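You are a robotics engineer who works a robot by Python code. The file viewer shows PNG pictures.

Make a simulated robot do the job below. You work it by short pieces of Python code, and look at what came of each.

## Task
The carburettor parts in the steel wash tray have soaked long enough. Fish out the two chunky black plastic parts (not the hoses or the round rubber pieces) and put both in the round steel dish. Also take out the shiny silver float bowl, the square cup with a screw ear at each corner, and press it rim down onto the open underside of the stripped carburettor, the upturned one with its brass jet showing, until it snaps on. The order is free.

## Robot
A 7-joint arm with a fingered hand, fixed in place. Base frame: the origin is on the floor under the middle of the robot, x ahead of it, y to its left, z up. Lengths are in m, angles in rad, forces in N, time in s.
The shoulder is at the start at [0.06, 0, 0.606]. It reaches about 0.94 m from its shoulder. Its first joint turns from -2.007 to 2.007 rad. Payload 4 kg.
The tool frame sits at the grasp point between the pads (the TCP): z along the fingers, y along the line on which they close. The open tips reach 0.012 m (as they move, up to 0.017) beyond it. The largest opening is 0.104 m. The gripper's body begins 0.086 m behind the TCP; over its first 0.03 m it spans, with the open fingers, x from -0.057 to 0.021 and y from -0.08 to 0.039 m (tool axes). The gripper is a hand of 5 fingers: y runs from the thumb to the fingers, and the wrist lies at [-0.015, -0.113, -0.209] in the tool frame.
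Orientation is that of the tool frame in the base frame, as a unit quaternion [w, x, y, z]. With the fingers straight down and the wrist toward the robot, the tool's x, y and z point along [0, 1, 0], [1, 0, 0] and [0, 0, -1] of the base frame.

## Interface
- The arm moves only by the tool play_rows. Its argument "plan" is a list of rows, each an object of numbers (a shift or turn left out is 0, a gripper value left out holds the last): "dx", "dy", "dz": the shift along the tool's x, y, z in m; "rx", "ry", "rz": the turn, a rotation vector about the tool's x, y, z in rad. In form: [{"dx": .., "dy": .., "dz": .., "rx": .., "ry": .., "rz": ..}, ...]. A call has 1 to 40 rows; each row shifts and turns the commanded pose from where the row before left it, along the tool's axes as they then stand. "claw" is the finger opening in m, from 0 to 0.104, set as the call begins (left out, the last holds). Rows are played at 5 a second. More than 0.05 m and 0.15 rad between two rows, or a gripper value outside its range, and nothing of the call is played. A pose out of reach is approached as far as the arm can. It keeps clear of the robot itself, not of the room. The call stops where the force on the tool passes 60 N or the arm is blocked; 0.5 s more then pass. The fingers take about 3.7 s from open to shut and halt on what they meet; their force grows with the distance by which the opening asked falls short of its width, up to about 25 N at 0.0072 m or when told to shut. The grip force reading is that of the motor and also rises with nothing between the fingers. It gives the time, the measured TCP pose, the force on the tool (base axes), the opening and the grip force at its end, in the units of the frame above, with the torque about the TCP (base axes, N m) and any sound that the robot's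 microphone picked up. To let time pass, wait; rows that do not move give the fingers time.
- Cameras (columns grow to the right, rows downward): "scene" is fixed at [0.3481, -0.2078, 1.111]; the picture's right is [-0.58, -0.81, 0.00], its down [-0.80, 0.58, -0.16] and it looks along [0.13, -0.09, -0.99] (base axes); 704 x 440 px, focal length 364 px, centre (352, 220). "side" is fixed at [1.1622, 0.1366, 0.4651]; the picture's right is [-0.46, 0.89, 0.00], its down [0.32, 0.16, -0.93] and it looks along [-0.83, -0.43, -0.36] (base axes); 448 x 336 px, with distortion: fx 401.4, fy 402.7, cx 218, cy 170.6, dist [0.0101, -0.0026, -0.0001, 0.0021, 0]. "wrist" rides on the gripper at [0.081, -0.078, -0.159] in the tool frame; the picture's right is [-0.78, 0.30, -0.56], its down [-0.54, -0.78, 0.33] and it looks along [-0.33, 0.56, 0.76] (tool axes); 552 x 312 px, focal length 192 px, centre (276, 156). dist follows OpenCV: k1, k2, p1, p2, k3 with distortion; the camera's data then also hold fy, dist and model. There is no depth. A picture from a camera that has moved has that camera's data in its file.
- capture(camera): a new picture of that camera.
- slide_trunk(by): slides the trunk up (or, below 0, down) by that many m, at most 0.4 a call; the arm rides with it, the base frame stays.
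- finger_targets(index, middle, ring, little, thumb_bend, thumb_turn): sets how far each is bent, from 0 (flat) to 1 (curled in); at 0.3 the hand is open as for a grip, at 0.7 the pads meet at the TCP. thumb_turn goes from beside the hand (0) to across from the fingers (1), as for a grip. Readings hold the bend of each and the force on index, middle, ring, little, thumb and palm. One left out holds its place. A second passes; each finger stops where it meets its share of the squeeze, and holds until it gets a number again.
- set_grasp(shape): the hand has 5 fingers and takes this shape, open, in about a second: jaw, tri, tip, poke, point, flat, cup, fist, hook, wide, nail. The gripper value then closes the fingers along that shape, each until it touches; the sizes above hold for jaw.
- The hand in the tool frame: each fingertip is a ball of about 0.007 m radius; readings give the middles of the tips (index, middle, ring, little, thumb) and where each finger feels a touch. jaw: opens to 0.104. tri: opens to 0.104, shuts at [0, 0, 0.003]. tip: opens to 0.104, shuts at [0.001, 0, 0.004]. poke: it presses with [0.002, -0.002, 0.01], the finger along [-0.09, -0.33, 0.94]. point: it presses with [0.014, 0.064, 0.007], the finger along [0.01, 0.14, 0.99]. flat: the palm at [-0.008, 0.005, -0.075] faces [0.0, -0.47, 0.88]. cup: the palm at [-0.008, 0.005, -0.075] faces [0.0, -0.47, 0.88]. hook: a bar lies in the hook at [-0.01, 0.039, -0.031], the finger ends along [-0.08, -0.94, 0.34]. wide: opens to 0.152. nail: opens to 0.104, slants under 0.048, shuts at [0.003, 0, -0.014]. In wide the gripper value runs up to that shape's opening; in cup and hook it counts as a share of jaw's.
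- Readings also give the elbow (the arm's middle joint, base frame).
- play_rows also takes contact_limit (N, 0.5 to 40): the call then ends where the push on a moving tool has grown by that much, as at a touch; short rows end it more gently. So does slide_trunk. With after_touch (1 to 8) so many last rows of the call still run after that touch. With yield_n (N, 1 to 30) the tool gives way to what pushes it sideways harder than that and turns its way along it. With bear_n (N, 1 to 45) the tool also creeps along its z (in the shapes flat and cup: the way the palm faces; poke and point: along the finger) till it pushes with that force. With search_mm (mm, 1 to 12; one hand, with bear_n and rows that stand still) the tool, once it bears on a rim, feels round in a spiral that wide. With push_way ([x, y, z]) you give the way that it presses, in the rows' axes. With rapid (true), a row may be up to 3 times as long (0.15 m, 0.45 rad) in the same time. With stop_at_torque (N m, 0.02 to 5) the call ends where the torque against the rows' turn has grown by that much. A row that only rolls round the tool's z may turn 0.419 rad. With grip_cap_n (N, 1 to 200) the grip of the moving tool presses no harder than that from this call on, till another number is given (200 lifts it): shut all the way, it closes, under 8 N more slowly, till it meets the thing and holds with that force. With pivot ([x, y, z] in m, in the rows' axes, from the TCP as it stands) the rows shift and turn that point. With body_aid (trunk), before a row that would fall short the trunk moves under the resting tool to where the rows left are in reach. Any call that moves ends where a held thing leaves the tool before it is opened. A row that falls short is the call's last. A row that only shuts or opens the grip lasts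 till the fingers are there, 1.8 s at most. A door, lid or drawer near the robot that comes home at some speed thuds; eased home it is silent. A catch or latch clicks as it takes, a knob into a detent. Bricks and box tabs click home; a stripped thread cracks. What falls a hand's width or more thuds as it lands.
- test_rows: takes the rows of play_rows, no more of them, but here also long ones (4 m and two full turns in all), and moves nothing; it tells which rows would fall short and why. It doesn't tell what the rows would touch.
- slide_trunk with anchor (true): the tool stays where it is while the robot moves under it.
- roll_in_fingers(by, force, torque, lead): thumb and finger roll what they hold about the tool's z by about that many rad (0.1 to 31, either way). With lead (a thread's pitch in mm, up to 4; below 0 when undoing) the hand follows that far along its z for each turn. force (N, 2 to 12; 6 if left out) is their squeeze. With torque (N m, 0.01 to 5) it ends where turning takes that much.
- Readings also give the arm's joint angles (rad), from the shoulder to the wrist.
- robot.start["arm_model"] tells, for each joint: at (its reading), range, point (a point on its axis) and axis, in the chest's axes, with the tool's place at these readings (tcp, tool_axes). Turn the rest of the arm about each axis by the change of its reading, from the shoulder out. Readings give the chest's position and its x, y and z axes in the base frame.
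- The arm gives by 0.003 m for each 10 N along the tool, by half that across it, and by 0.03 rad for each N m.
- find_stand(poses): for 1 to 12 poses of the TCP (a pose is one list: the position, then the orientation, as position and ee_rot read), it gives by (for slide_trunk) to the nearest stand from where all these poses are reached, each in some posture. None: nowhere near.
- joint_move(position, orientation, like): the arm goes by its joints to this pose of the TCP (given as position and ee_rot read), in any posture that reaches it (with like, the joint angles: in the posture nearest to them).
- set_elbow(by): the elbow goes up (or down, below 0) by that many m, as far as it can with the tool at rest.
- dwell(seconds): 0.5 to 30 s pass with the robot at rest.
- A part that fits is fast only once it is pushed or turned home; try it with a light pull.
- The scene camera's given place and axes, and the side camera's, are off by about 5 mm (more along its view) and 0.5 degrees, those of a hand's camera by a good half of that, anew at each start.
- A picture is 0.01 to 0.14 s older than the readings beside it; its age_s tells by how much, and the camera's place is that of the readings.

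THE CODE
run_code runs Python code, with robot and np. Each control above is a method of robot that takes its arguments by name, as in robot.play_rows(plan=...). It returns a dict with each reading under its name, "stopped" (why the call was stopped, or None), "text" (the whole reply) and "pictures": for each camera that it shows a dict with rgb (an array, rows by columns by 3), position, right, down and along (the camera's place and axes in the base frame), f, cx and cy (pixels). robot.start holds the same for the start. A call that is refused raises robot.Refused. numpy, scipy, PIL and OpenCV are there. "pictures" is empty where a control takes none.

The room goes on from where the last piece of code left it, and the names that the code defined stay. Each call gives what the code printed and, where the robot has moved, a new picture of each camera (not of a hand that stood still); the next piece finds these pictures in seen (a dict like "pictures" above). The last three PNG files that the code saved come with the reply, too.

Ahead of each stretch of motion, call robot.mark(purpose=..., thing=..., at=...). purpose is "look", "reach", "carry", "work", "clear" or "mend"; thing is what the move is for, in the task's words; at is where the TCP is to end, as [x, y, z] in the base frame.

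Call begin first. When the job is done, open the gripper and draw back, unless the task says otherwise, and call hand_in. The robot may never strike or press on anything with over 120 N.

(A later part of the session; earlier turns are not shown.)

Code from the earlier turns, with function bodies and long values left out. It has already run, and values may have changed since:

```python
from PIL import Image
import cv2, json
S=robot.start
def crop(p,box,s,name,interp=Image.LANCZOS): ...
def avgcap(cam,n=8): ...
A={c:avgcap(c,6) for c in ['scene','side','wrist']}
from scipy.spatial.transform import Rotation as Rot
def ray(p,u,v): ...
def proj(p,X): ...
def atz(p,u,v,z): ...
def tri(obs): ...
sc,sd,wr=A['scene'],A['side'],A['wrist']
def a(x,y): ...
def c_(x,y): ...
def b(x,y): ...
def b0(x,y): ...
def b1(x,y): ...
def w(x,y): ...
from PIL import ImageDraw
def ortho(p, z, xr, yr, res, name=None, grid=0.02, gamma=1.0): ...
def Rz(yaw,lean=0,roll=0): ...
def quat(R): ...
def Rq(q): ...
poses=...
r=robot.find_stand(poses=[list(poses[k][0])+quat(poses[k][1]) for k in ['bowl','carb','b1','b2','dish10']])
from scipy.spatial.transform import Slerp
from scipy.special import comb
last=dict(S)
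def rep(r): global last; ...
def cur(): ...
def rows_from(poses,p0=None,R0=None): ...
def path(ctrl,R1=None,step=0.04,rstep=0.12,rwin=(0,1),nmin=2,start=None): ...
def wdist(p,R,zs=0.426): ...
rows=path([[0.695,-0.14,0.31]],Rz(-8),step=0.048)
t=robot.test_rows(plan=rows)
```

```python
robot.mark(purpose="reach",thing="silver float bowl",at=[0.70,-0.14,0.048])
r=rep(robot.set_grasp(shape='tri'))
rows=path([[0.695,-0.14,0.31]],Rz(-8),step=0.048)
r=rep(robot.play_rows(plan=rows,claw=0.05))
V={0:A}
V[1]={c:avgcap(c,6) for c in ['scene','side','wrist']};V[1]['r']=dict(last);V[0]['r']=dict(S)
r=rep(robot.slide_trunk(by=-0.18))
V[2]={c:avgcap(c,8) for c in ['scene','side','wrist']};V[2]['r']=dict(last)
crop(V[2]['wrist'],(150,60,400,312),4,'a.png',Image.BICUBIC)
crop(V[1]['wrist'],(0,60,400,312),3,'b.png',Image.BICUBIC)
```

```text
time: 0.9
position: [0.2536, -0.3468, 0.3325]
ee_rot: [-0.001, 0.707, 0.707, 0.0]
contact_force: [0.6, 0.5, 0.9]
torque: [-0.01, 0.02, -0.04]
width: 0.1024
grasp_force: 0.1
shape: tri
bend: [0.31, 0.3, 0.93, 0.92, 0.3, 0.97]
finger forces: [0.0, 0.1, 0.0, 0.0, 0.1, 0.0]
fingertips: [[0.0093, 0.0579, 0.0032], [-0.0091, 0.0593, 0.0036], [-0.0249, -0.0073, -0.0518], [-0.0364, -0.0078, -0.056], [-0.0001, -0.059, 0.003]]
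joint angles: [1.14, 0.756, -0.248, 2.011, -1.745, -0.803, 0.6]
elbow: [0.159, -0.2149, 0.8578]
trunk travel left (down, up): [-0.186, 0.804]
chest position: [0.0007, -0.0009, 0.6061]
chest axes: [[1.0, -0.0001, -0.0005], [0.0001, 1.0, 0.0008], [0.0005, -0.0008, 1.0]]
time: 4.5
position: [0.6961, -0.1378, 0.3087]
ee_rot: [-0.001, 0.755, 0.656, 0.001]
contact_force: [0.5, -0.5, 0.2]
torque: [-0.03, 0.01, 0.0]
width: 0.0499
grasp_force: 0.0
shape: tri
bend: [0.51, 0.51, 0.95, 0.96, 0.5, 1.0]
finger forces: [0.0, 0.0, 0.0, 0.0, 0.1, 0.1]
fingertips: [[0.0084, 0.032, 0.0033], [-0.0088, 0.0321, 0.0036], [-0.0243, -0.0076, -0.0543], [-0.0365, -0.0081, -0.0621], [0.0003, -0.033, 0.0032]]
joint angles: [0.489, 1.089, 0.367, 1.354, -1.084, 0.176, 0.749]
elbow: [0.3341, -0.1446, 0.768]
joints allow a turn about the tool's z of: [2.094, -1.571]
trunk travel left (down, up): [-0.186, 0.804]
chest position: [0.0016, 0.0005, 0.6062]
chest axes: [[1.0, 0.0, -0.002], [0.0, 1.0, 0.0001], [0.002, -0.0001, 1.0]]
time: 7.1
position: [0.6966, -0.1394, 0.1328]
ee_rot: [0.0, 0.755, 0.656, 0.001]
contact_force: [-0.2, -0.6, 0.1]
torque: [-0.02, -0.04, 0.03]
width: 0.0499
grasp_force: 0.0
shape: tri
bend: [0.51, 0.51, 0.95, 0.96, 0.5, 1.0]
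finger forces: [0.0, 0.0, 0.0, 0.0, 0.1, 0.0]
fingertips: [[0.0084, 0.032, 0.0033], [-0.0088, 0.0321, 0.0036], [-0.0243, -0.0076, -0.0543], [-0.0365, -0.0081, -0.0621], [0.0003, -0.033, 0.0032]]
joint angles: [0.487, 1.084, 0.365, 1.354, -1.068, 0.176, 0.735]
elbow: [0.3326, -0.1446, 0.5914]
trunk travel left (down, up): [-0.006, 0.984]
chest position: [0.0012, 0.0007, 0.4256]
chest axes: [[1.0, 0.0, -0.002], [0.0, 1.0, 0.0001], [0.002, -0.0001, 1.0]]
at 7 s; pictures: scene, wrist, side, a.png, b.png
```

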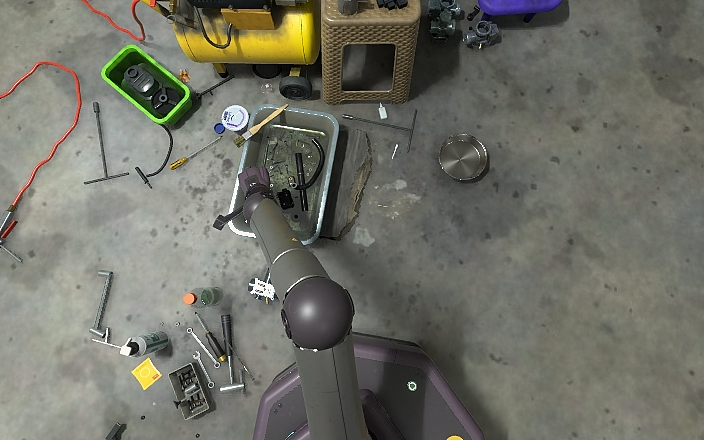

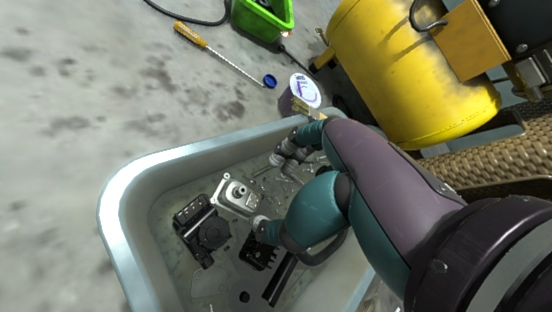

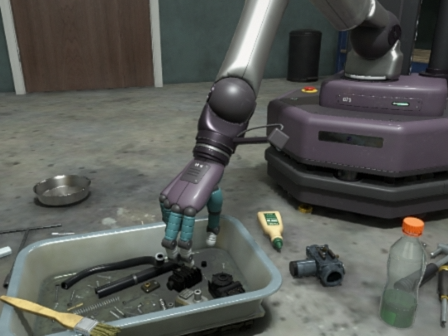

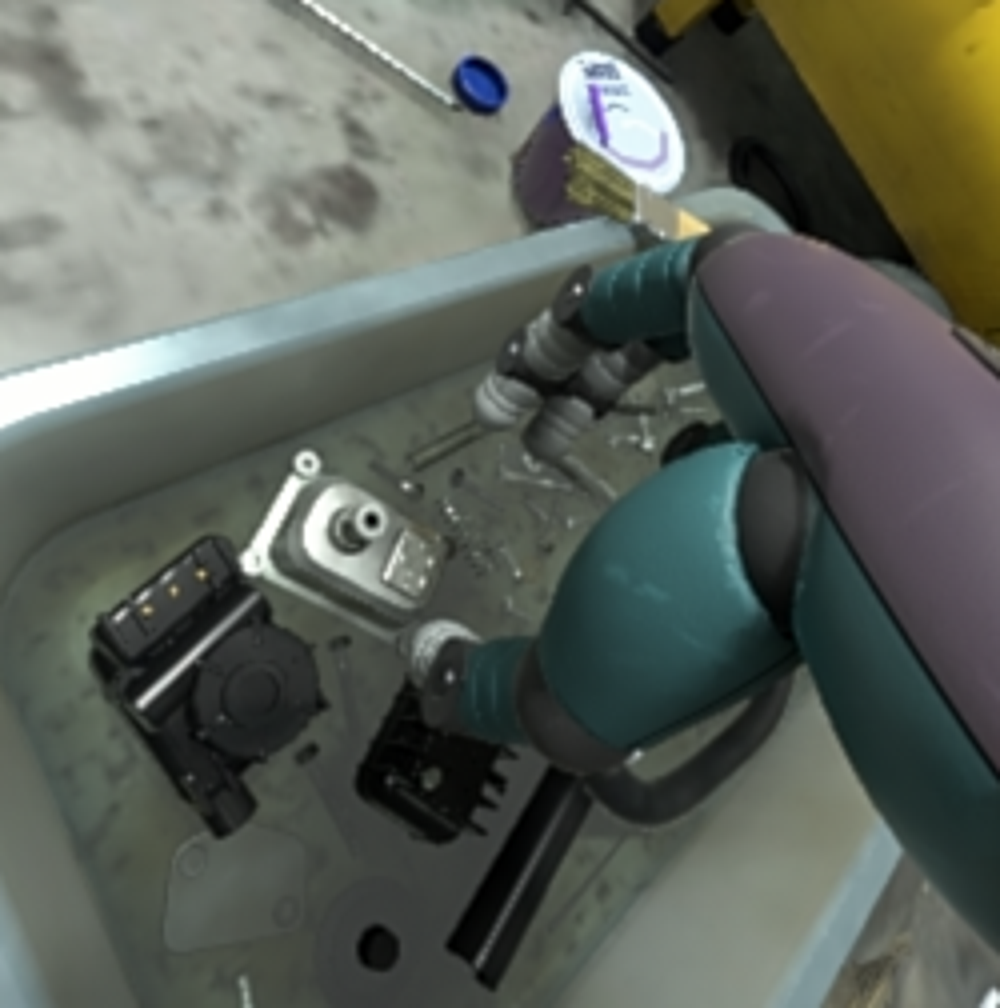

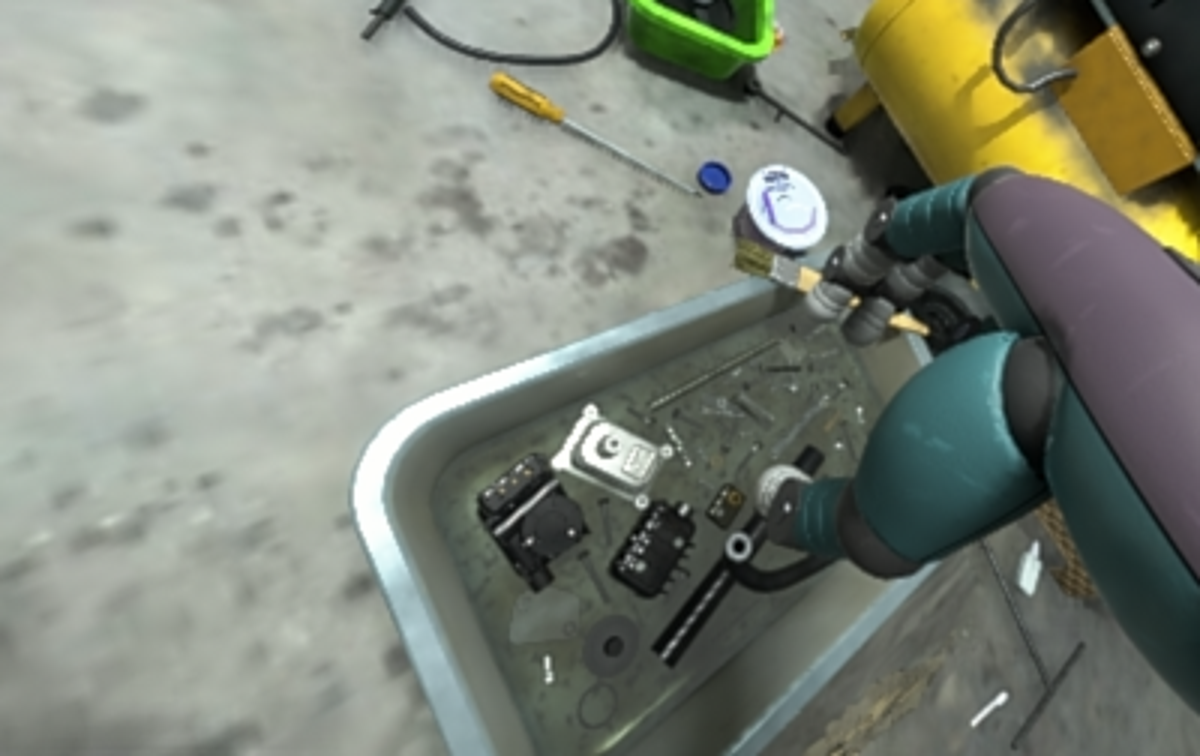

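```python
for k in V:
    p=V[k]['wrist'];r=V[k]['r'];R=Rq(r['ee_rot'])
    print(k,(R.T@(p['position']-np.array(r['position']))).round(4),(R.T@p['along']).round(4),(R.T@p['right']).round(4))
def cropg(p,box,s,name,g=0.75,marks=None,lines=None):
    im=Image.fromarray((255*(p['rgb']/255.)**g).astype(np.uint8)).crop(box)
    im=im.resize((im.width*s,im.height*s),Image.BICUBIC);d=ImageDraw.Draw(im)
    if marks is not None:
        for u,v in (proj(p,marks)-box[:2])*s: d.line([(u-5,v),(u+5,v)],fill=(255,0,0));d.line([(u,v-5),(u,v+5)],fill=(255,0,0))
    for i,l in enumerate(lines or []):
        d.line([tuple(q) for q in (proj(p,l)-box[:2])*s],fill=[(255,0,0),(0,255,0),(255,255,0),(0,200,255),(255,0,255)][i%5])
    if name: im.save(name)
    return im
def tips(r): return np.array(r['position'])+np.array(r['fingertips'])@Rq(r['ee_rot']).T
cropg(V[2]['wrist'],(165,135,305,285),8,'a.png',marks=tips(V[2]['r']))
cropg(V[1]['wrist'],(150,180,270,305),9,'b.png')
cropg(V[2]['side'],(140,200,260,320),9,'c.png',marks=tips(V[2]['r']))
```

```text
0 [ 0.0826 -0.0761 -0.1578] [-0.3351  0.555   0.7614] [-0.7755  0.2964 -0.5574]
1 [ 0.0818 -0.0764 -0.1608] [-0.336   0.554   0.7616] [-0.7753  0.2966 -0.5576]
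2 [ 0.0824 -0.0777 -0.1585] [-0.3338  0.5543  0.7625] [-0.7754  0.2986 -0.5565]
at 7 s; pictures: a.png, b.png, c.png
```

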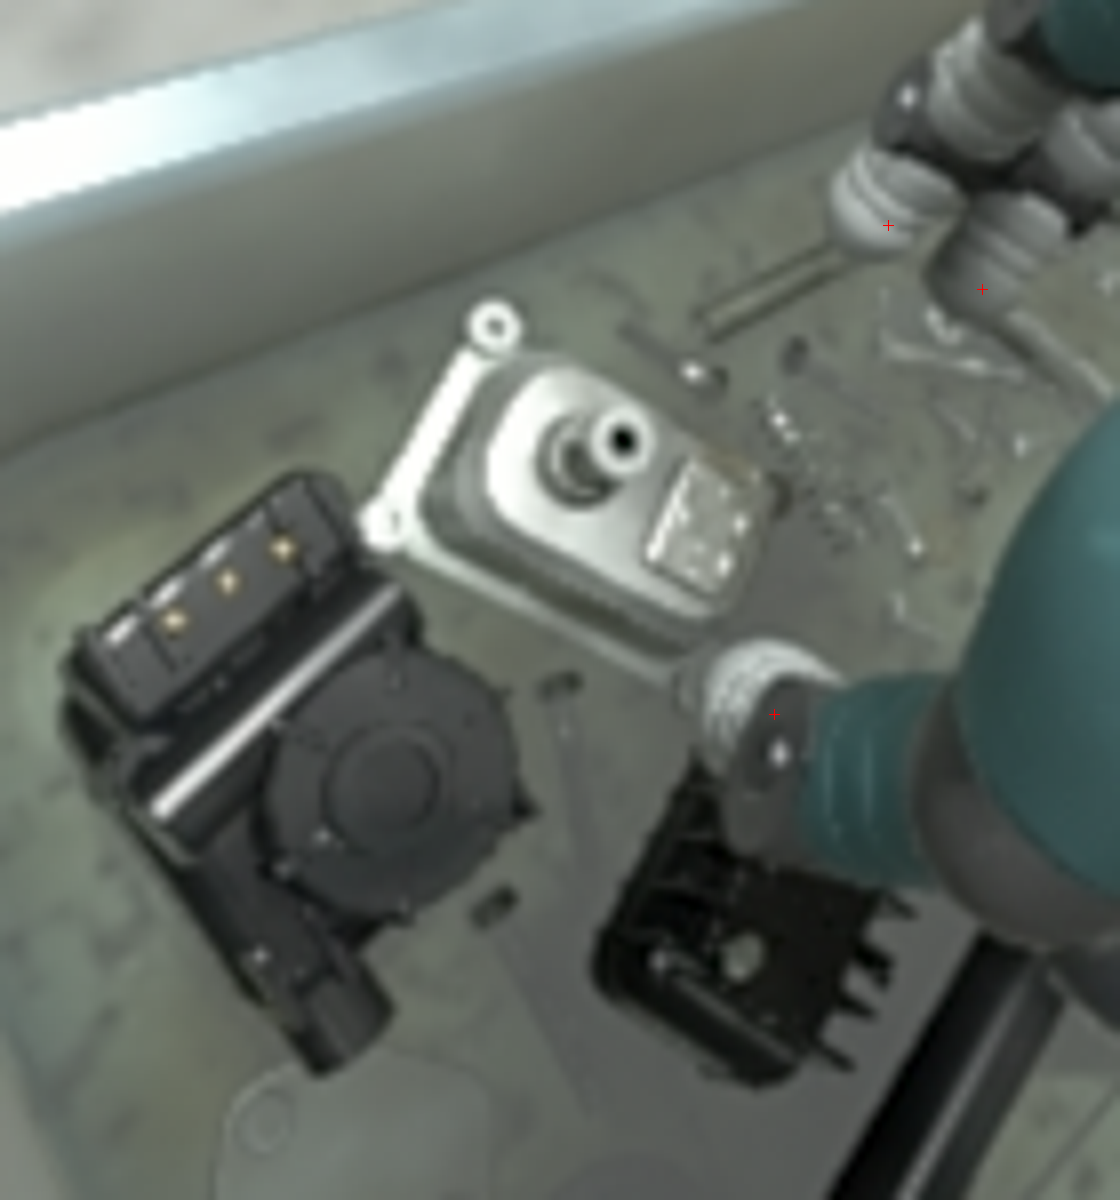

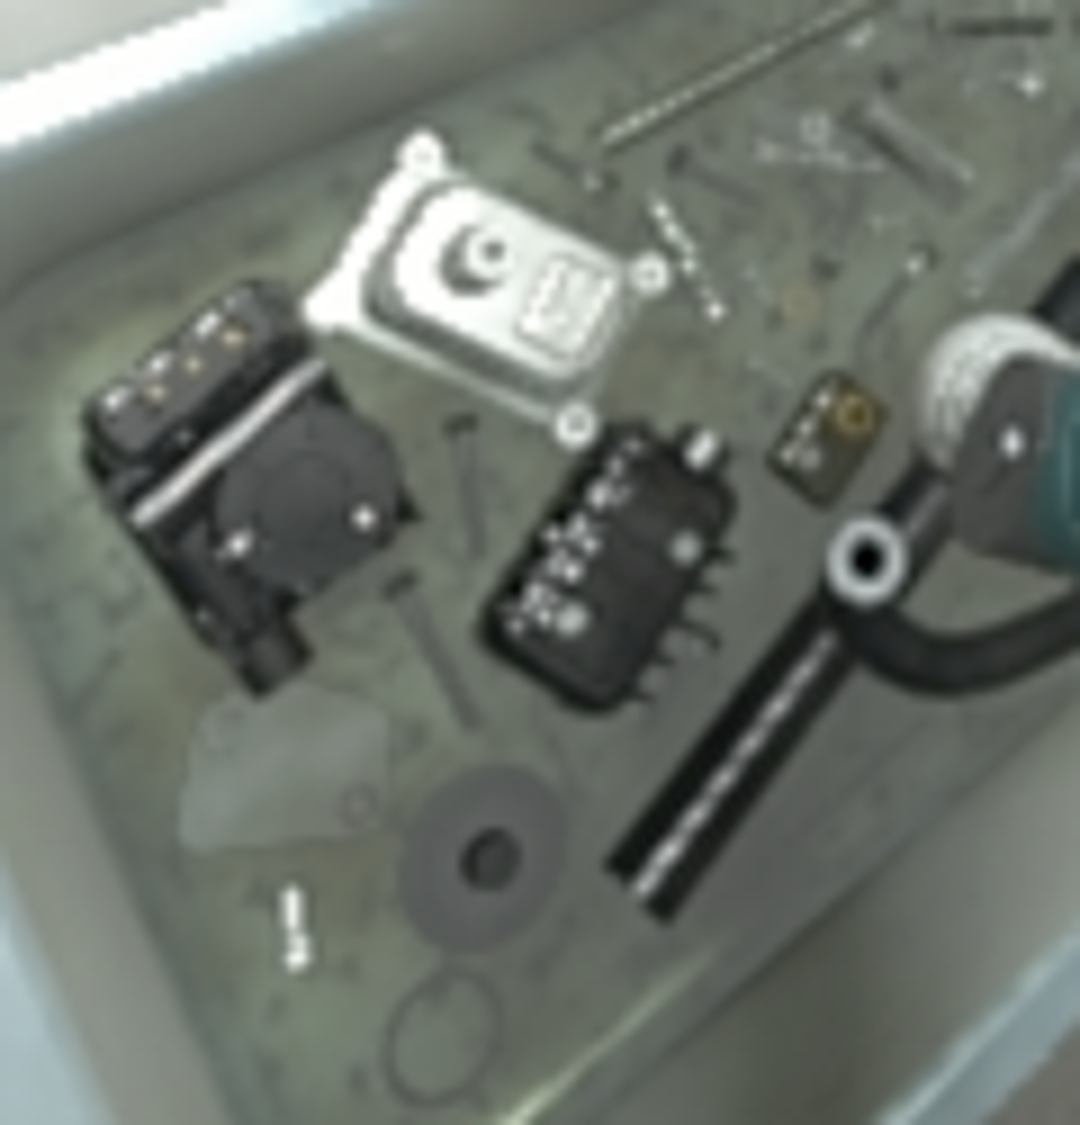

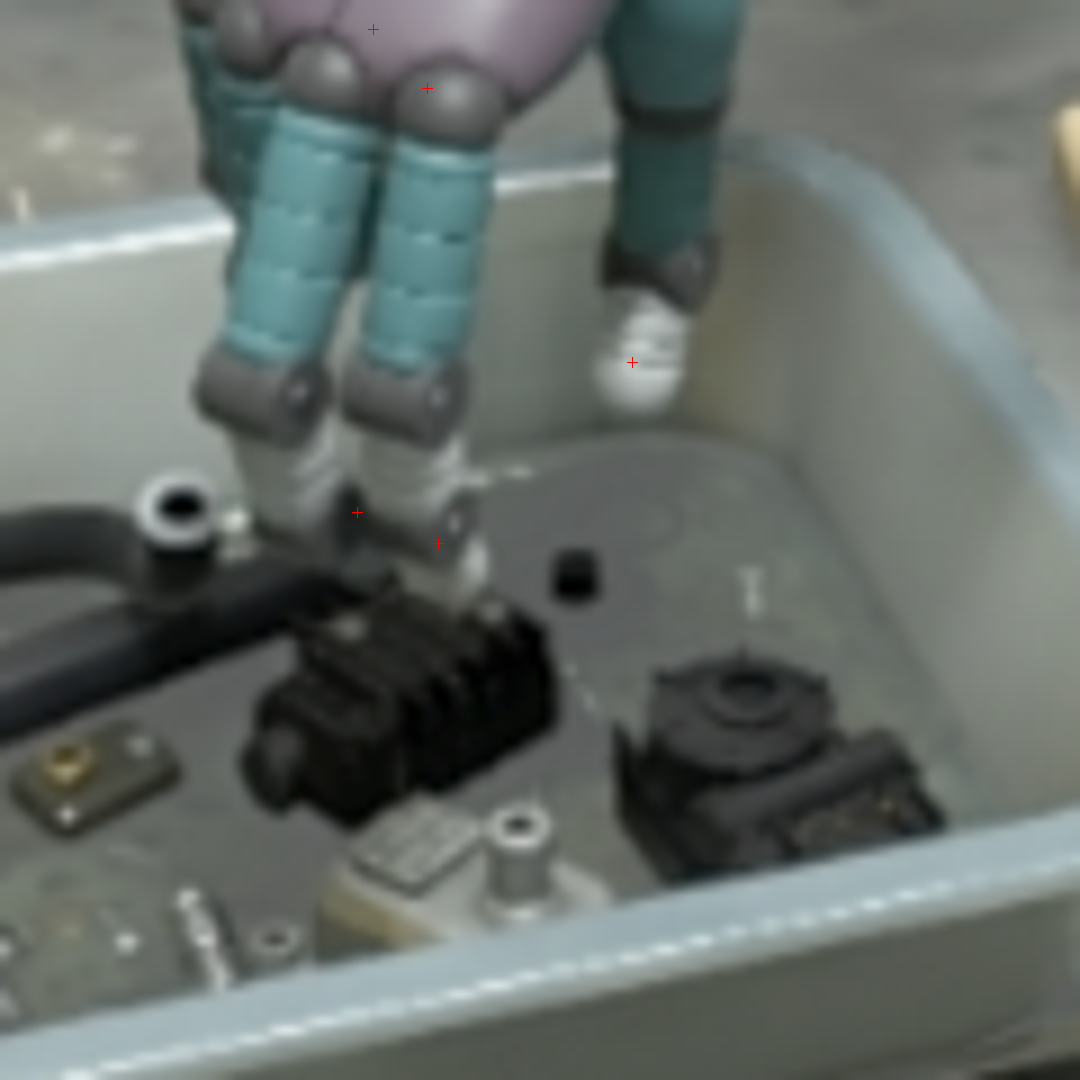

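```python
r=robot.capture(camera='wrist');print(r['text']);p=r['pictures']['wrist'];print(p['position'],V[2]['wrist']['position'],V[1]['wrist']['position'])
from scipy.optimize import least_squares
CAM={'sc':(sc,'sc'),'sd':(sd,'sd'),'w0':(wr,'w'),'w1':(V[1]['wrist'],'w'),'w2':(V[2]['wrist'],'w')}
def mk(name,box,s): return lambda x,y,sig=0.4:(name,box[0]+x/s,box[1]+y/s,sig)
oa=mk('sc',(215,95),6);oc=mk('sc',(230,255),12);ob=mk('sd',(155,250),10);ob1=mk('sd',(275,230),12);os_=mk('sd',(140,200),9)
o0=mk('w0',(60,0),5);o1=mk('w1',(150,180),9);o2=mk('w2',(165,135),8)
def oo(px,py,sig=0.4):
    u,v=proj(sc,[0.80-py*0.00025,0-px*0.00025,0.045])[0];return('sc',u,v,sig)
OBS={
'banjo':[oo(908,499),os_(180,506),o0(893,340,.7),o1(866,560)],
'drain':[os_(520,823),o1(493,250),o2(622,440),o0(776,203,1)],
'earFR':[oo(690,345),os_(274,939),o1(650,273)],
'earFL':[oo(448,305,.6),o1(422,154),o2(494,326)],
'earNL':[o1(322,311,.6),o2(385,522,.7)],
'earNR':[oo(663,493,.6),o1(575,424),o2(697,690,1.5)],
'b2top':[os_(747,688),o1(312,497,.8),o2(385,790,.6),oo(443,572,.8)],
's1':[oo(768,542),os_(350,627),o1(685,548)],
's2':[oo(684,620),os_(492,609),o1(570,620),o2(742,957)],
'brass':[oo(925,407),os_(65,762),o1(852,414)],
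'dia':[oo(718,833),os_(576,562,.6),o1(492,858,.6),('w2',150+380/4,60+947/4,.8),o0(747,397,.7)],
'pin1':[o1(155,392),o2(175,621),os_(886,803,.8)],
'pin2':[o1(195,364),o2(228,583)],
'pin3':[o1(234,337),o2(283,548),os_(808,832,.8)],
'bluecap':[('sc',219.5,128.7,.6),('w1',714/3,60+177/3,.5),('w2',150+481/4,60+85/4,.6)],
'jet':[oc(405,412,.8),ob1(592,222,.6),o0(197,222,.6)],
'btube':[oc(443,585,.6),ob1(750,312,1),o0(82,289,.6)],
'btip':[oc(812,266,.6),ob1(55,245,1),o0(388,460,.6)],
'dish':[('sc',463,157,.5),('sd',62,185.6,.6)],
}
def corr(p,d):
    q=dict(p);M=np.stack([p['right'],p['down'],p['along']],1);M2=M@Rot.from_rotvec(d[3:]).as_matrix()
    q['position']=p['position']+M@d[:3];q['right'],q['down'],q['along']=M2.T;return q
FIX=[]
def bundle(verbose=True):
    global C,PT,D
    names=list(OBS);X0=[tri([(CAM[o[0]][0],o[1],o[2]) for o in OBS[n]])[0] for n in names]
    def unpack(x):
        D={'sc':x[:6],'sd':x[6:12],'w':x[12:18]};return D,{k:corr(p,D[g]) for k,(p,g) in CAM.items()},x[18:].reshape(-1,3)
    sg=np.r_[[.003,.003,.006,.006,.006,.006]*2,[.002,.002,.003,.0035,.0035,.0035]]
    def f(x):
        D,C,X=unpack(x);e=list(x[:18]/sg)
        for n,P in zip(names,X):
            for c,u,v,s in OBS[n]: e+=list((proj(C[c],P)[0]-[u,v])/s)
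        for P,(c,u,v,s) in FIX: e+=list((proj(C[c],P)[0]-[u,v])/s)
        return e
    so=least_squares(f,np.r_[np.zeros(18),np.ravel(X0)],loss='soft_l1',x_scale=0.003)
    D,C,X=unpack(so.x);PT=dict(zip(names,X))
    for k in D: print(k,(D[k]*1000).round(1))
    if verbose:
        for n in names: print(n,PT[n].round(4),[(o[0],*(proj(C[o[0]],PT[n])[0]-o[1:3]).round(1).tolist()) for o in OBS[n]])
        for P,o in FIX: print('fix',o[0],(proj(C[o[0]],P)[0]-o[1:3]).round(1))
if 'fingertips' in r: V[2]['r']=r; last=r
T=tips(V[2]['r'])
FIX=[(T[4],os_(640,374,.6)),(T[0],o2(877,213,1)),(T[1],o2(970,278,1))]
bundle()
```

```text
taken
[ 0.6309 -0.0472  0.2913] [ 0.6309 -0.0472  0.2913] [ 0.6318 -0.0466  0.4697]
sc [ 1.3 -0.3 -5.6  6.2  3.1 -3. ]
sd [-1.7 -0.7  1.4  2.1  0.8  1.2]
w [ 1.5  1.2  5.4 -2.1 -0.6  0.8]
banjo [ 0.669  -0.2338  0.0762] [('sc', 0.3, 0.0), ('sd', 0.0, -0.0), ('w0', 0.8, -0.3), ('w1', -0.2, -0.1)]
drain [ 0.7103 -0.1339  0.0648] [('sd', 0.0, 0.0), ('w1', 0.0, 0.1), ('w2', 0.0, -0.0), ('w0', -0.0, -0.6)]
earFR [ 0.7225 -0.1787  0.0325] [('sc', -0.1, -0.1), ('sd', 0.0, 0.0), ('w1', 0.0, 0.1)]
earFL [ 0.7325 -0.1171  0.0318] [('sc', -0.1, -0.1), ('w1', -0.0, -0.0), ('w2', 0.0, 0.0)]
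earNL [ 0.6919 -0.1086  0.0412] [('w1', -0.0, -0.0), ('w2', 0.0, 0.0)]
earNR [ 0.6847 -0.1724  0.0331] [('sc', 0.0, -0.2), ('w1', -0.1, 0.1), ('w2', 0.3, -0.3)]
b2top [ 0.6537 -0.1175  0.0622] [('sd', 0.2, 0.1), ('w1', -0.6, 0.8), ('w2', 1.2, -0.2), ('sc', -0.0, 0.7)]
s1 [ 0.6639 -0.1989  0.0565] [('sc', 0.2, 0.3), ('sd', -0.0, -0.1), ('w1', -0.0, -0.2)]
s2 [ 0.6444 -0.1789  0.0558] [('sc', 0.5, 0.1), ('sd', -0.3, -0.5), ('w1', 0.0, 0.1), ('w2', -0.4, -0.3)]
brass [ 0.7042 -0.2383  0.0384] [('sc', 0.1, 0.1), ('sd', -0.0, -0.0), ('w1', -0.0, -0.1)]
dia [ 0.598  -0.1858  0.0351] [('sc', -0.2, -0.1), ('sd', -0.1, 0.5), ('w1', 0.3, 0.4), ('w2', -0.1, 0.4), ('w0', 0.0, -0.4)]
pin1 [ 0.6668 -0.083   0.0574] [('w1', -0.0, -0.0), ('w2', 0.1, 0.0), ('sd', 0.3, 0.1)]
pin2 [ 0.6739 -0.0879  0.0546] [('w1', -0.0, -0.1), ('w2', 0.0, 0.0)]
pin3 [ 0.6802 -0.0926  0.0571] [('w1', 0.0, 0.1), ('w2', -0.0, -0.0), ('sd', -0.0, -0.0)]
bluecap [ 0.9857 -0.1447  0.0095] [('sc', -0.7, -0.2), ('w1', -0.0, 0.4), ('w2', 0.0, 0.0)]
jet [0.4732 0.0091 0.0532] [('sc', -0.5, 0.0), ('sd', -0.1, -0.1), ('w0', -0.0, 0.1)]
btube [0.4357 0.0295 0.0208] [('sc', 0.1, 0.1), ('sd', 0.0, 0.1), ('w0', 0.0, -0.1)]
btip [ 0.4498 -0.0853  0.0099] [('sc', -0.4, -0.3), ('sd', 0.4, -0.4), ('w0', -0.0, 0.4)]
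dish [ 0.4529 -0.7117  0.0374] [('sc', 0.1, -0.3), ('sd', 0.3, 0.1)]
fix sd [-0.1  0.1]
fix w2 [0.1 0.2]
fix w2 [0.6 0.3]
at 7 s; pictures: none, as the robot has not moved
```

```python
OBS['padA']=[os_(413,885,.7),o1(619,281,1),o2(757,500,1.2)]
OBS['padB']=[os_(483,822,1),o1(517,329,.8),o2(647,558,.7)]
OBS['padC']=[os_(413,885,.6),o1(558,254,.8),o2(695,456,.7)]
OBS['padA']=[os_(352,855,.7),o1(619,281,1),o2(757,500,1.2)]
OBS['dbase']=[os_(520,898,.8),o1(472,262,.8),o2(583,463,.8)]
bundle(False)
for k in ['padA','padB','padC','dbase','drain','earFL','earFR','earNR']: print(k,PT[k].round(4))
def rect(c,yaw,hl,hw,z):
    t=np.radians(yaw);u=np.array([np.cos(t),np.sin(t),0]);v=np.array([-u[1],u[0],0]);c=np.array([c[0],c[1],z])
    return np.array([c+a*hw*u+b*hl*v for a,b in [(1,1),(1,-1),(-1,-1),(-1,1),(1,1)]])
bc=(PT['earFL']+PT['earNR'])/2;print(bc)
for z,n,cam in [(0.032,'a.png','w1'),(0.052,'b.png','w2'),(0.058,'c.png','w2')]:
    im=ortho(C[cam],z,(0.59,0.77),(-0.25,-0.05),0.00018,gamma=0.7,grid=0.01);d=ImageDraw.Draw(im)
    d.line([im.topx(q) for q in rect(bc,-9.3,.0312,.019,z)],fill=(255,0,0));d.line([im.topx(q) for q in rect(bc,-9.3,.026,.015,z)],fill=(0,255,0));im.save(n)
```

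```text
sc [ 1.3 -0.3 -5.5  6.3  3.1 -3.1]
sd [-1.6 -0.8  1.5  2.   0.7  1.6]
w [ 1.5  1.2  5.5 -2.2 -0.4  0.6]
padA [ 0.7147 -0.1667  0.0497]
padB [ 0.6979 -0.1487  0.0516]
padC [ 0.7172 -0.1523  0.0503]
dbase [ 0.7098 -0.1344  0.0486]
drain [ 0.7103 -0.1339  0.0649]
earFL [ 0.7326 -0.1171  0.0316]
earFR [ 0.7226 -0.1788  0.0325]
earNR [ 0.6847 -0.1725  0.0331]
[ 0.7086519  -0.14484202  0.03234832]
at 7 s; pictures: a.png, b.png, c.png
```

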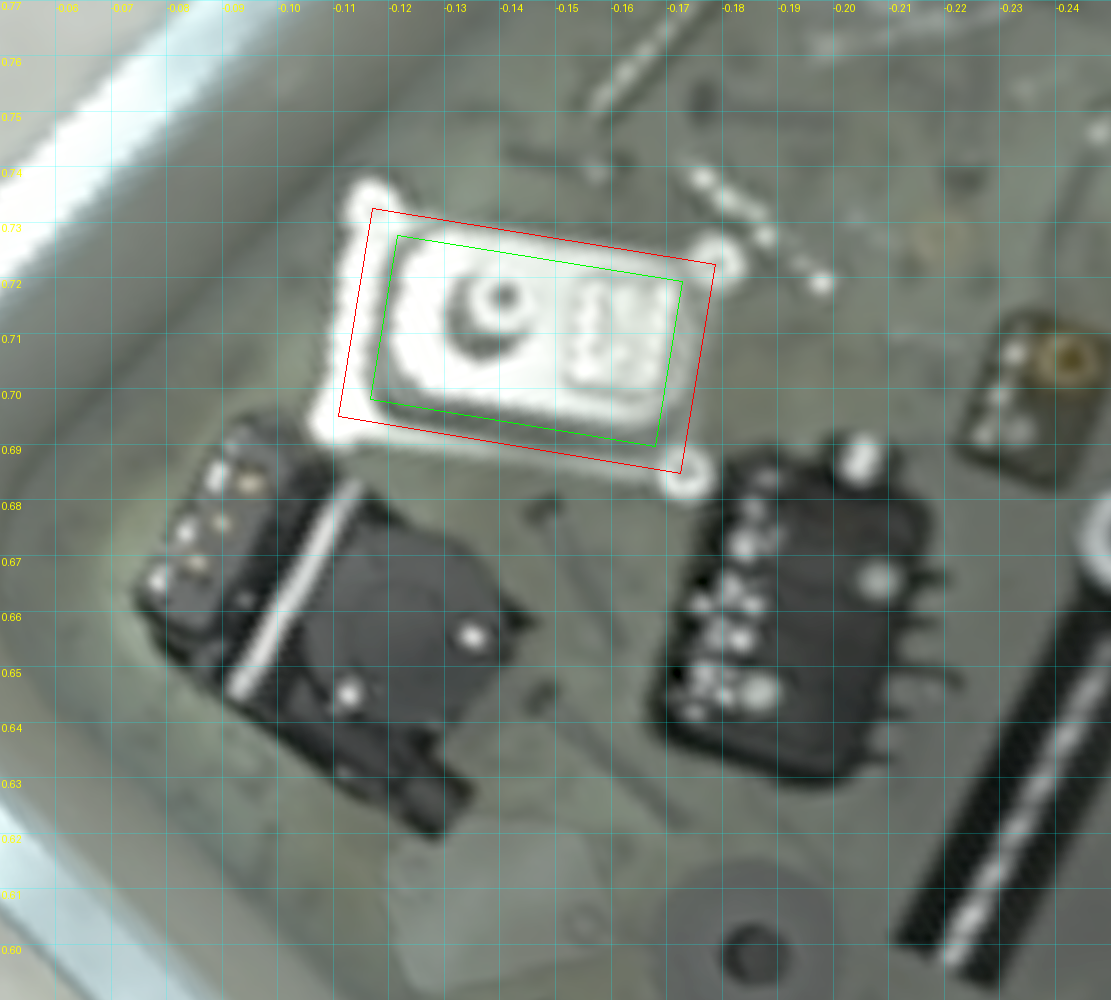

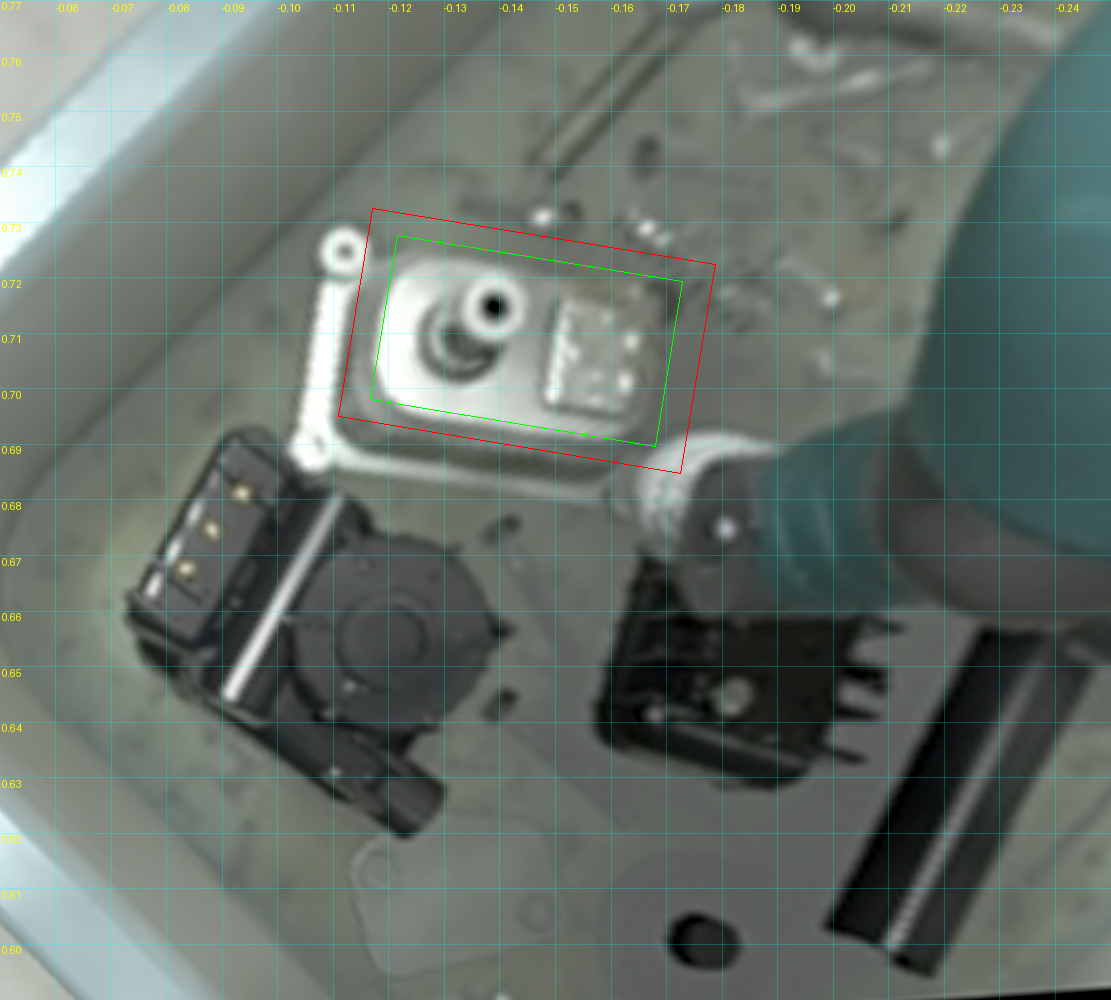

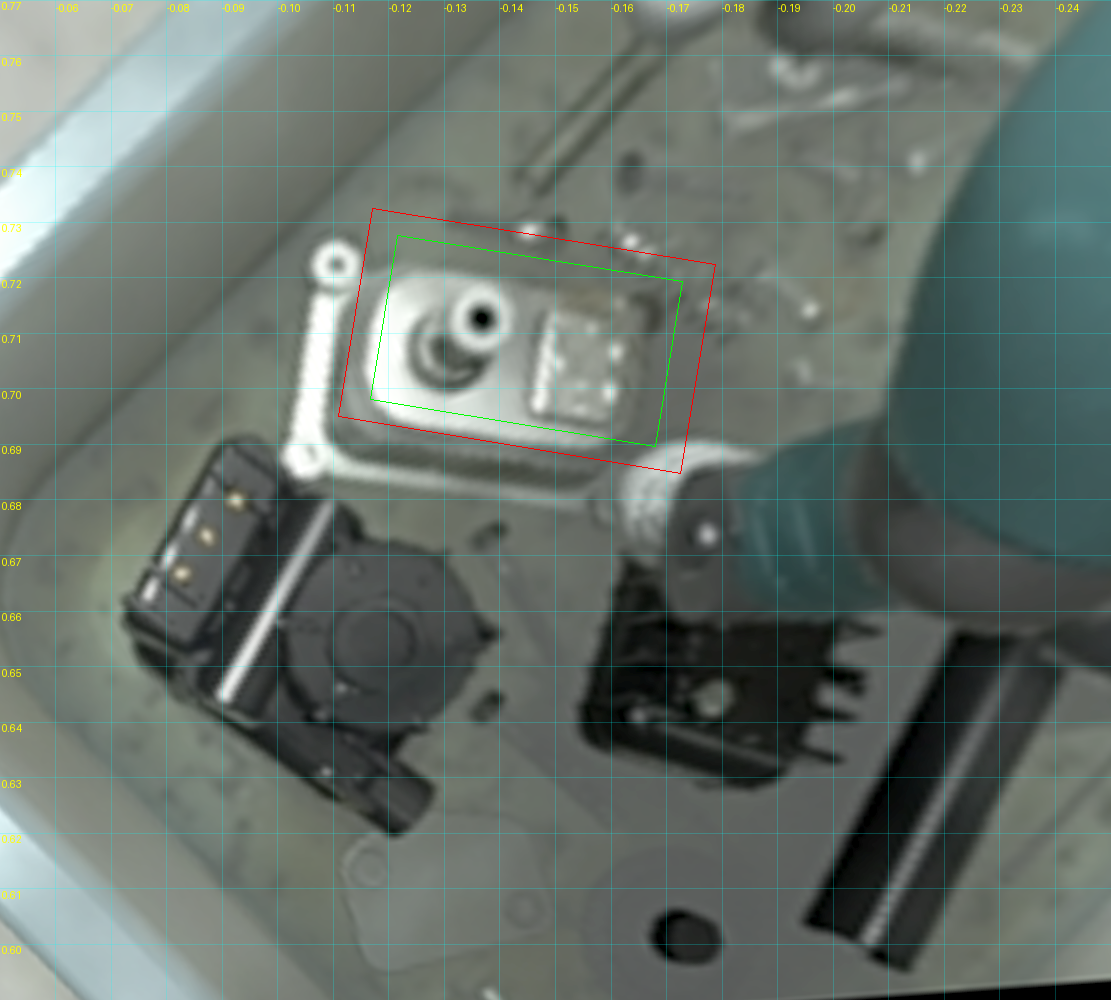

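```python
def snap(k,n=8,cams=('scene','side','wrist')):
    V[k]={c:avgcap(c,n if c=='wrist' else 3) for c in cams};V[k]['r']=dict(last)
    p=V[k]['wrist'];r=last;R=Rq(r['ee_rot'])
    print('cam in tool',(R.T@(p['position']-np.array(r['position']))).round(4))
    return V[k]
def cw(k): return corr(V[k]['wrist'],D['w'])
def cs(k): return corr(V[k]['side'],D['sd'])
def cc(k): return corr(V[k]['scene'],D['sc'])
Rb=Rz(-9.3)
rows=path([[0.7087,-0.1448,0.11],[0.7087,-0.1448,0.072]],Rb,step=0.02)
r=rep(robot.play_rows(plan=rows))
snap(3)
L=[rect(bc,-9.3,.0312,.019,0.0323),rect(bc,-9.3,.025,.0145,0.049)]
cropg(cw(3),(175,115,315,265),7,'a.png',marks=tips(last),lines=L)
cropg(cs(3),(140,220,260,330),8,'b.png',marks=tips(last),lines=L)
```

```text
time: 8.3
position: [0.7069, -0.1452, 0.0691]
ee_rot: [-0.001, 0.761, 0.649, -0.001]
contact_force: [-0.3, -0.8, -0.7]
torque: [0.05, 0.0, -0.03]
width: 0.0499
grasp_force: 0.0
shape: tri
bend: [0.51, 0.51, 0.95, 0.96, 0.5, 1.0]
finger forces: [0.0, 0.0, 0.0, 0.0, 0.0, 0.0]
fingertips: [[0.0084, 0.032, 0.0033], [-0.0088, 0.0321, 0.0036], [-0.0243, -0.0076, -0.0543], [-0.0365, -0.0081, -0.0621], [0.0003, -0.033, 0.0032]]
joint angles: [0.398, 1.227, 0.234, 1.237, -1.061, 0.094, 0.799]
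elbow: [0.3642, -0.1263, 0.5452]
joints allow a turn about the tool's z of: [1.745, -0.175]
trunk travel left (down, up): [-0.006, 0.984]
chest position: [0.0013, 0.0007, 0.4258]
chest axes: [[1.0, 0.0, -0.0021], [0.0, 1.0, 0.0001], [0.0021, -0.0001, 1.0]]
cam in tool [ 0.0838 -0.0773 -0.1593]
at 8 s; pictures: scene, wrist, side, a.png, b.png
```

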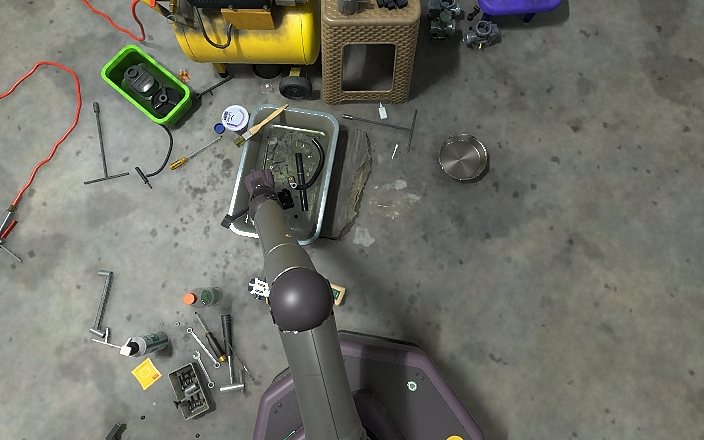

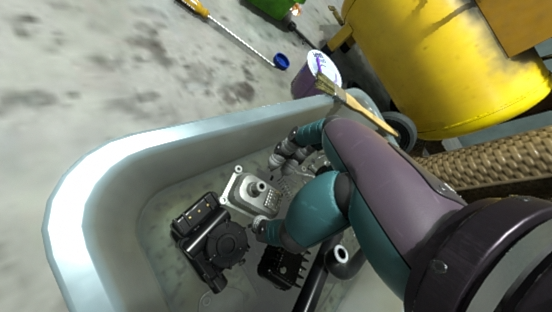

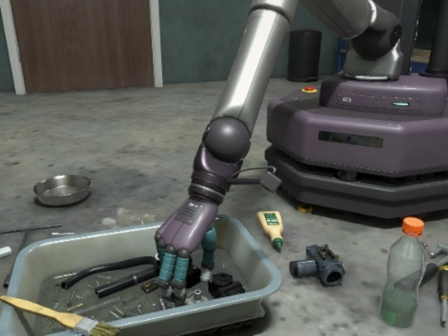

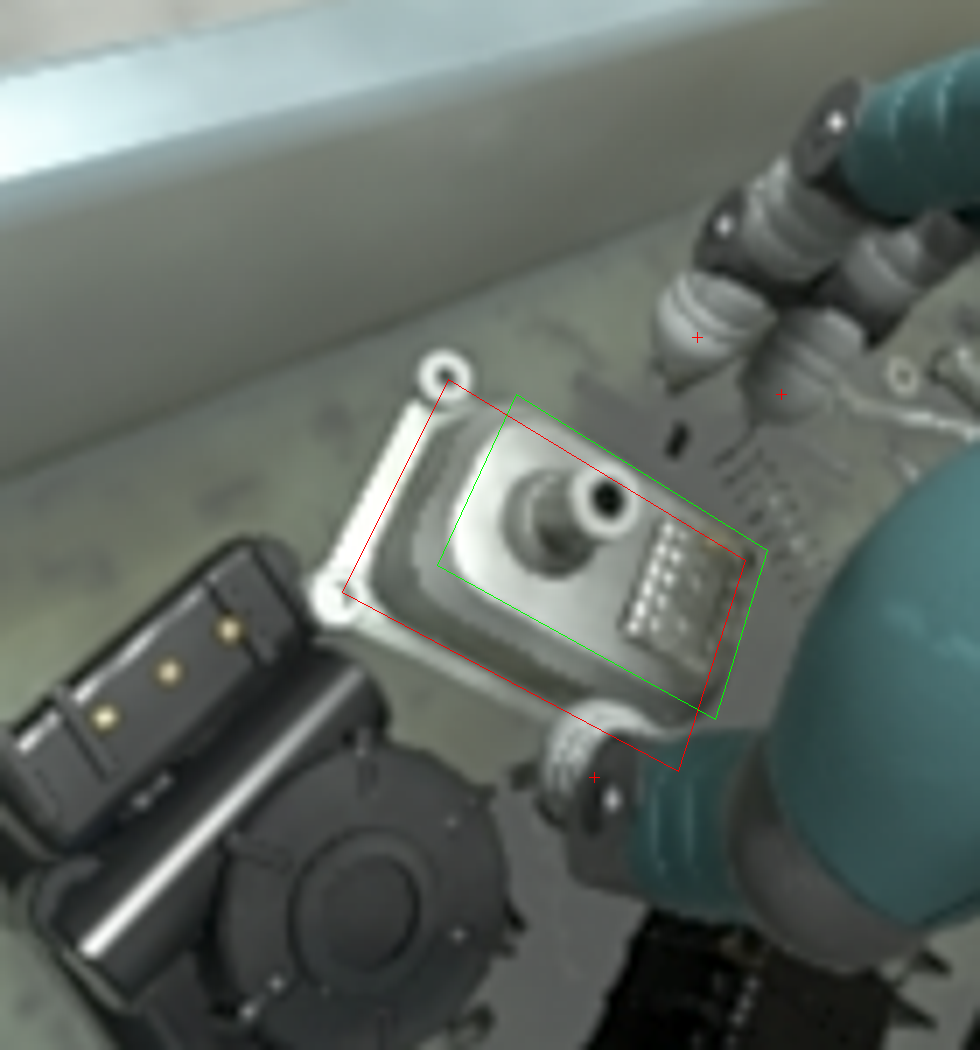

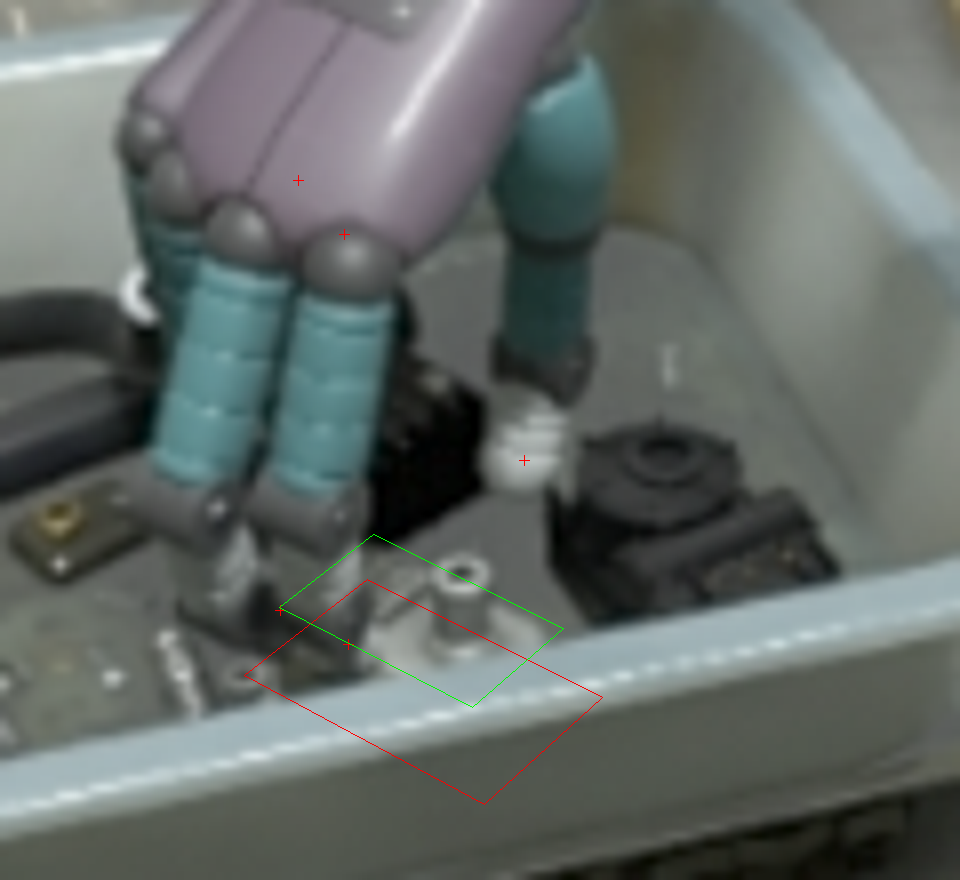

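```python
r2=V[2]['r'];R2=Rq(r2['ee_rot']);p=cw(2)
WT={'position':R2.T@(p['position']-np.array(r2['position'])),'right':R2.T@p['right'],'down':R2.T@p['down'],'along':R2.T@p['along'],'f':p['f'],'cx':276.,'cy':156.}
print(WT)
def wt(k): return dict(WT,rgb=V[k]['wrist']['rgb'])
def wat(k,p,R): return dict(WT,rgb=V[k]['wrist']['rgb'],position=p+R@WT['position'],right=R@WT['right'],down=R@WT['down'],along=R@WT['along'])
cmd=[np.array([0.7071,-0.1454,0.0692]),Rb]
V[3]['cmd']=list(cmd)
w3=wat(3,*cmd)
for n,(x,y),z in [('FL',(445,376),.0323),('NL',(338,596),.0323),('drain',(606,499),.0649),('dbase',(553,523),.049)]:
    print(n,atz(w3,175+x/7,115+y/7,z).round(4),atz(cw(3),175+x/7,115+y/7,z).round(4))
print(tips(last).round(4))
```

```text
{'position': array([ 0.07875218, -0.07520519, -0.15470405]), 'right': array([-0.77579396,  0.29839535, -0.55601266]), 'down': array([-0.53500872, -0.77831466,  0.32872971]), 'along': array([-0.33465147,  0.55248595,  0.76344491]), 'f': 191.5, 'cx': 276.0, 'cy': 156.0}
FL [ 0.7316 -0.1171  0.0323] [ 0.7327 -0.1164  0.0323]
NL [ 0.6934 -0.1112  0.0323] [ 0.6942 -0.1105  0.0323]
drain [ 0.7093 -0.1338  0.0649] [ 0.7103 -0.1332  0.0649]
dbase [ 0.7091 -0.1339  0.049 ] [ 0.7101 -0.1334  0.049 ]
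[[ 0.7398 -0.142   0.0657]
 [ 0.7372 -0.159   0.0654]
 [ 0.6957 -0.168   0.1234]
 [ 0.6933 -0.18    0.1312]
 [ 0.6744 -0.1397  0.066 ]]
at 8 s; pictures: none, as the robot has not moved
```

```python
def go(ctrl,R1=None,step=0.04,rstep=0.12,rwin=(0,1),nmin=2,test=False,**kw):
    global cmd
    if R1 is None: R1=cmd[1]
    rows=path(ctrl,R1,step,rstep,rwin,nmin,start=tuple(cmd))
    if test: print(len(rows),robot.test_rows(plan=rows)['text']);return
    r=rep(robot.play_rows(plan=rows,**kw))
    if r['stopped']: print('STOPPED',r['stopped']);cmd=list(cur())
    else: cmd=[np.array(ctrl[-1],float),R1]
    print('resid mm',((cur()[0]-cmd[0])*1000).round(1),'deg',np.degrees(Rot.from_matrix(cur()[1]@cmd[1].T).as_rotvec()).round(2))
    return r
def hold(n,**kw): return rep(robot.play_rows(plan=[{'dx':0.}]*n,**kw))
r=go([[0.7083,-0.1449,0.0435]],step=0.008,contact_limit=4)
if not r['stopped']:
    r=hold(8,claw=0.02)
snap(4);V[4]['cmd']=list(cmd)
cropg(wat(4,*cmd),(195,115,335,255),7,'a.png',lines=L)
cropg(cs(4),(140,220,260,330),8,'b.png',marks=tips(last),lines=L)
```

```text
time: 9.8
position: [0.709, -0.145, 0.0434]
ee_rot: [-0.001, 0.761, 0.649, -0.001]
contact_force: [-0.4, -0.6, 1.2]
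torque: [-0.01, 0.01, 0.0]
width: 0.0499
grasp_force: 0.0
shape: tri
bend: [0.51, 0.51, 0.95, 0.96, 0.5, 1.0]
finger forces: [0.1, 0.6, 0.0, 0.1, 0.1, 0.0]
fingertips: [[0.0084, 0.032, 0.0033], [-0.0088, 0.0321, 0.0036], [-0.0243, -0.0076, -0.0543], [-0.0365, -0.0081, -0.0621], [0.0003, -0.033, 0.0032]]
touch: [-, [-0.0122, 0.031, 0.0124], -, -, -]
joint angles: [0.363, 1.283, 0.178, 1.197, -1.049, 0.052, 0.824]
elbow: [0.3712, -0.1157, 0.5251]
joints allow a turn about the tool's z of: [1.745, -0.175]
trunk travel left (down, up): [-0.006, 0.984]
chest position: [0.0013, 0.0007, 0.4258]
chest axes: [[1.0, 0.0, -0.0021], [0.0, 1.0, 0.0], [0.0021, 0.0, 1.0]]
resid mm [ 0.7 -0.1 -0.1] deg [0.01 0.16 0.22]
time: 12.1
position: [0.709, -0.1449, 0.043]
ee_rot: [-0.001, 0.761, 0.649, -0.001]
contact_force: [0.0, 0.4, -0.2]
mean force: [-0.06, 0.1, -0.05]
torque: [0.02, -0.02, 0.01]
width: 0.0272
grasp_force: 24.9
shape: tri
bend: [0.59, 0.59, 1.0, 1.0, 0.58, 1.0]
finger forces: [11.4, 10.9, 0.0, 0.0, 22.3, 0.0]
fingertips: [[0.0085, 0.0209, 0.0039], [-0.0088, 0.0222, 0.0023], [-0.0247, -0.0052, -0.0657], [-0.0374, -0.0054, -0.0705], [0.0004, -0.0222, 0.0029]]
touch: [[0.0089, 0.0168, 0.0044], [-0.0093, 0.0171, 0.0047], -, -, [0.0006, -0.0168, 0.0036]]
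joint angles: [0.361, 1.285, 0.175, 1.197, -1.049, 0.051, 0.826]
elbow: [0.3712, -0.1157, 0.5251]
joints allow a turn about the tool's z of: [1.745, -0.175]
trunk travel left (down, up): [-0.006, 0.984]
chest position: [0.0013, 0.0007, 0.4258]
chest axes: [[1.0, 0.0, -0.0021], [0.0, 1.0, 0.0001], [0.0021, -0.0001, 1.0]]
cam in tool [ 0.0825 -0.0795 -0.1592]
at 12 s; pictures: scene, wrist, side, a.png, b.png
```

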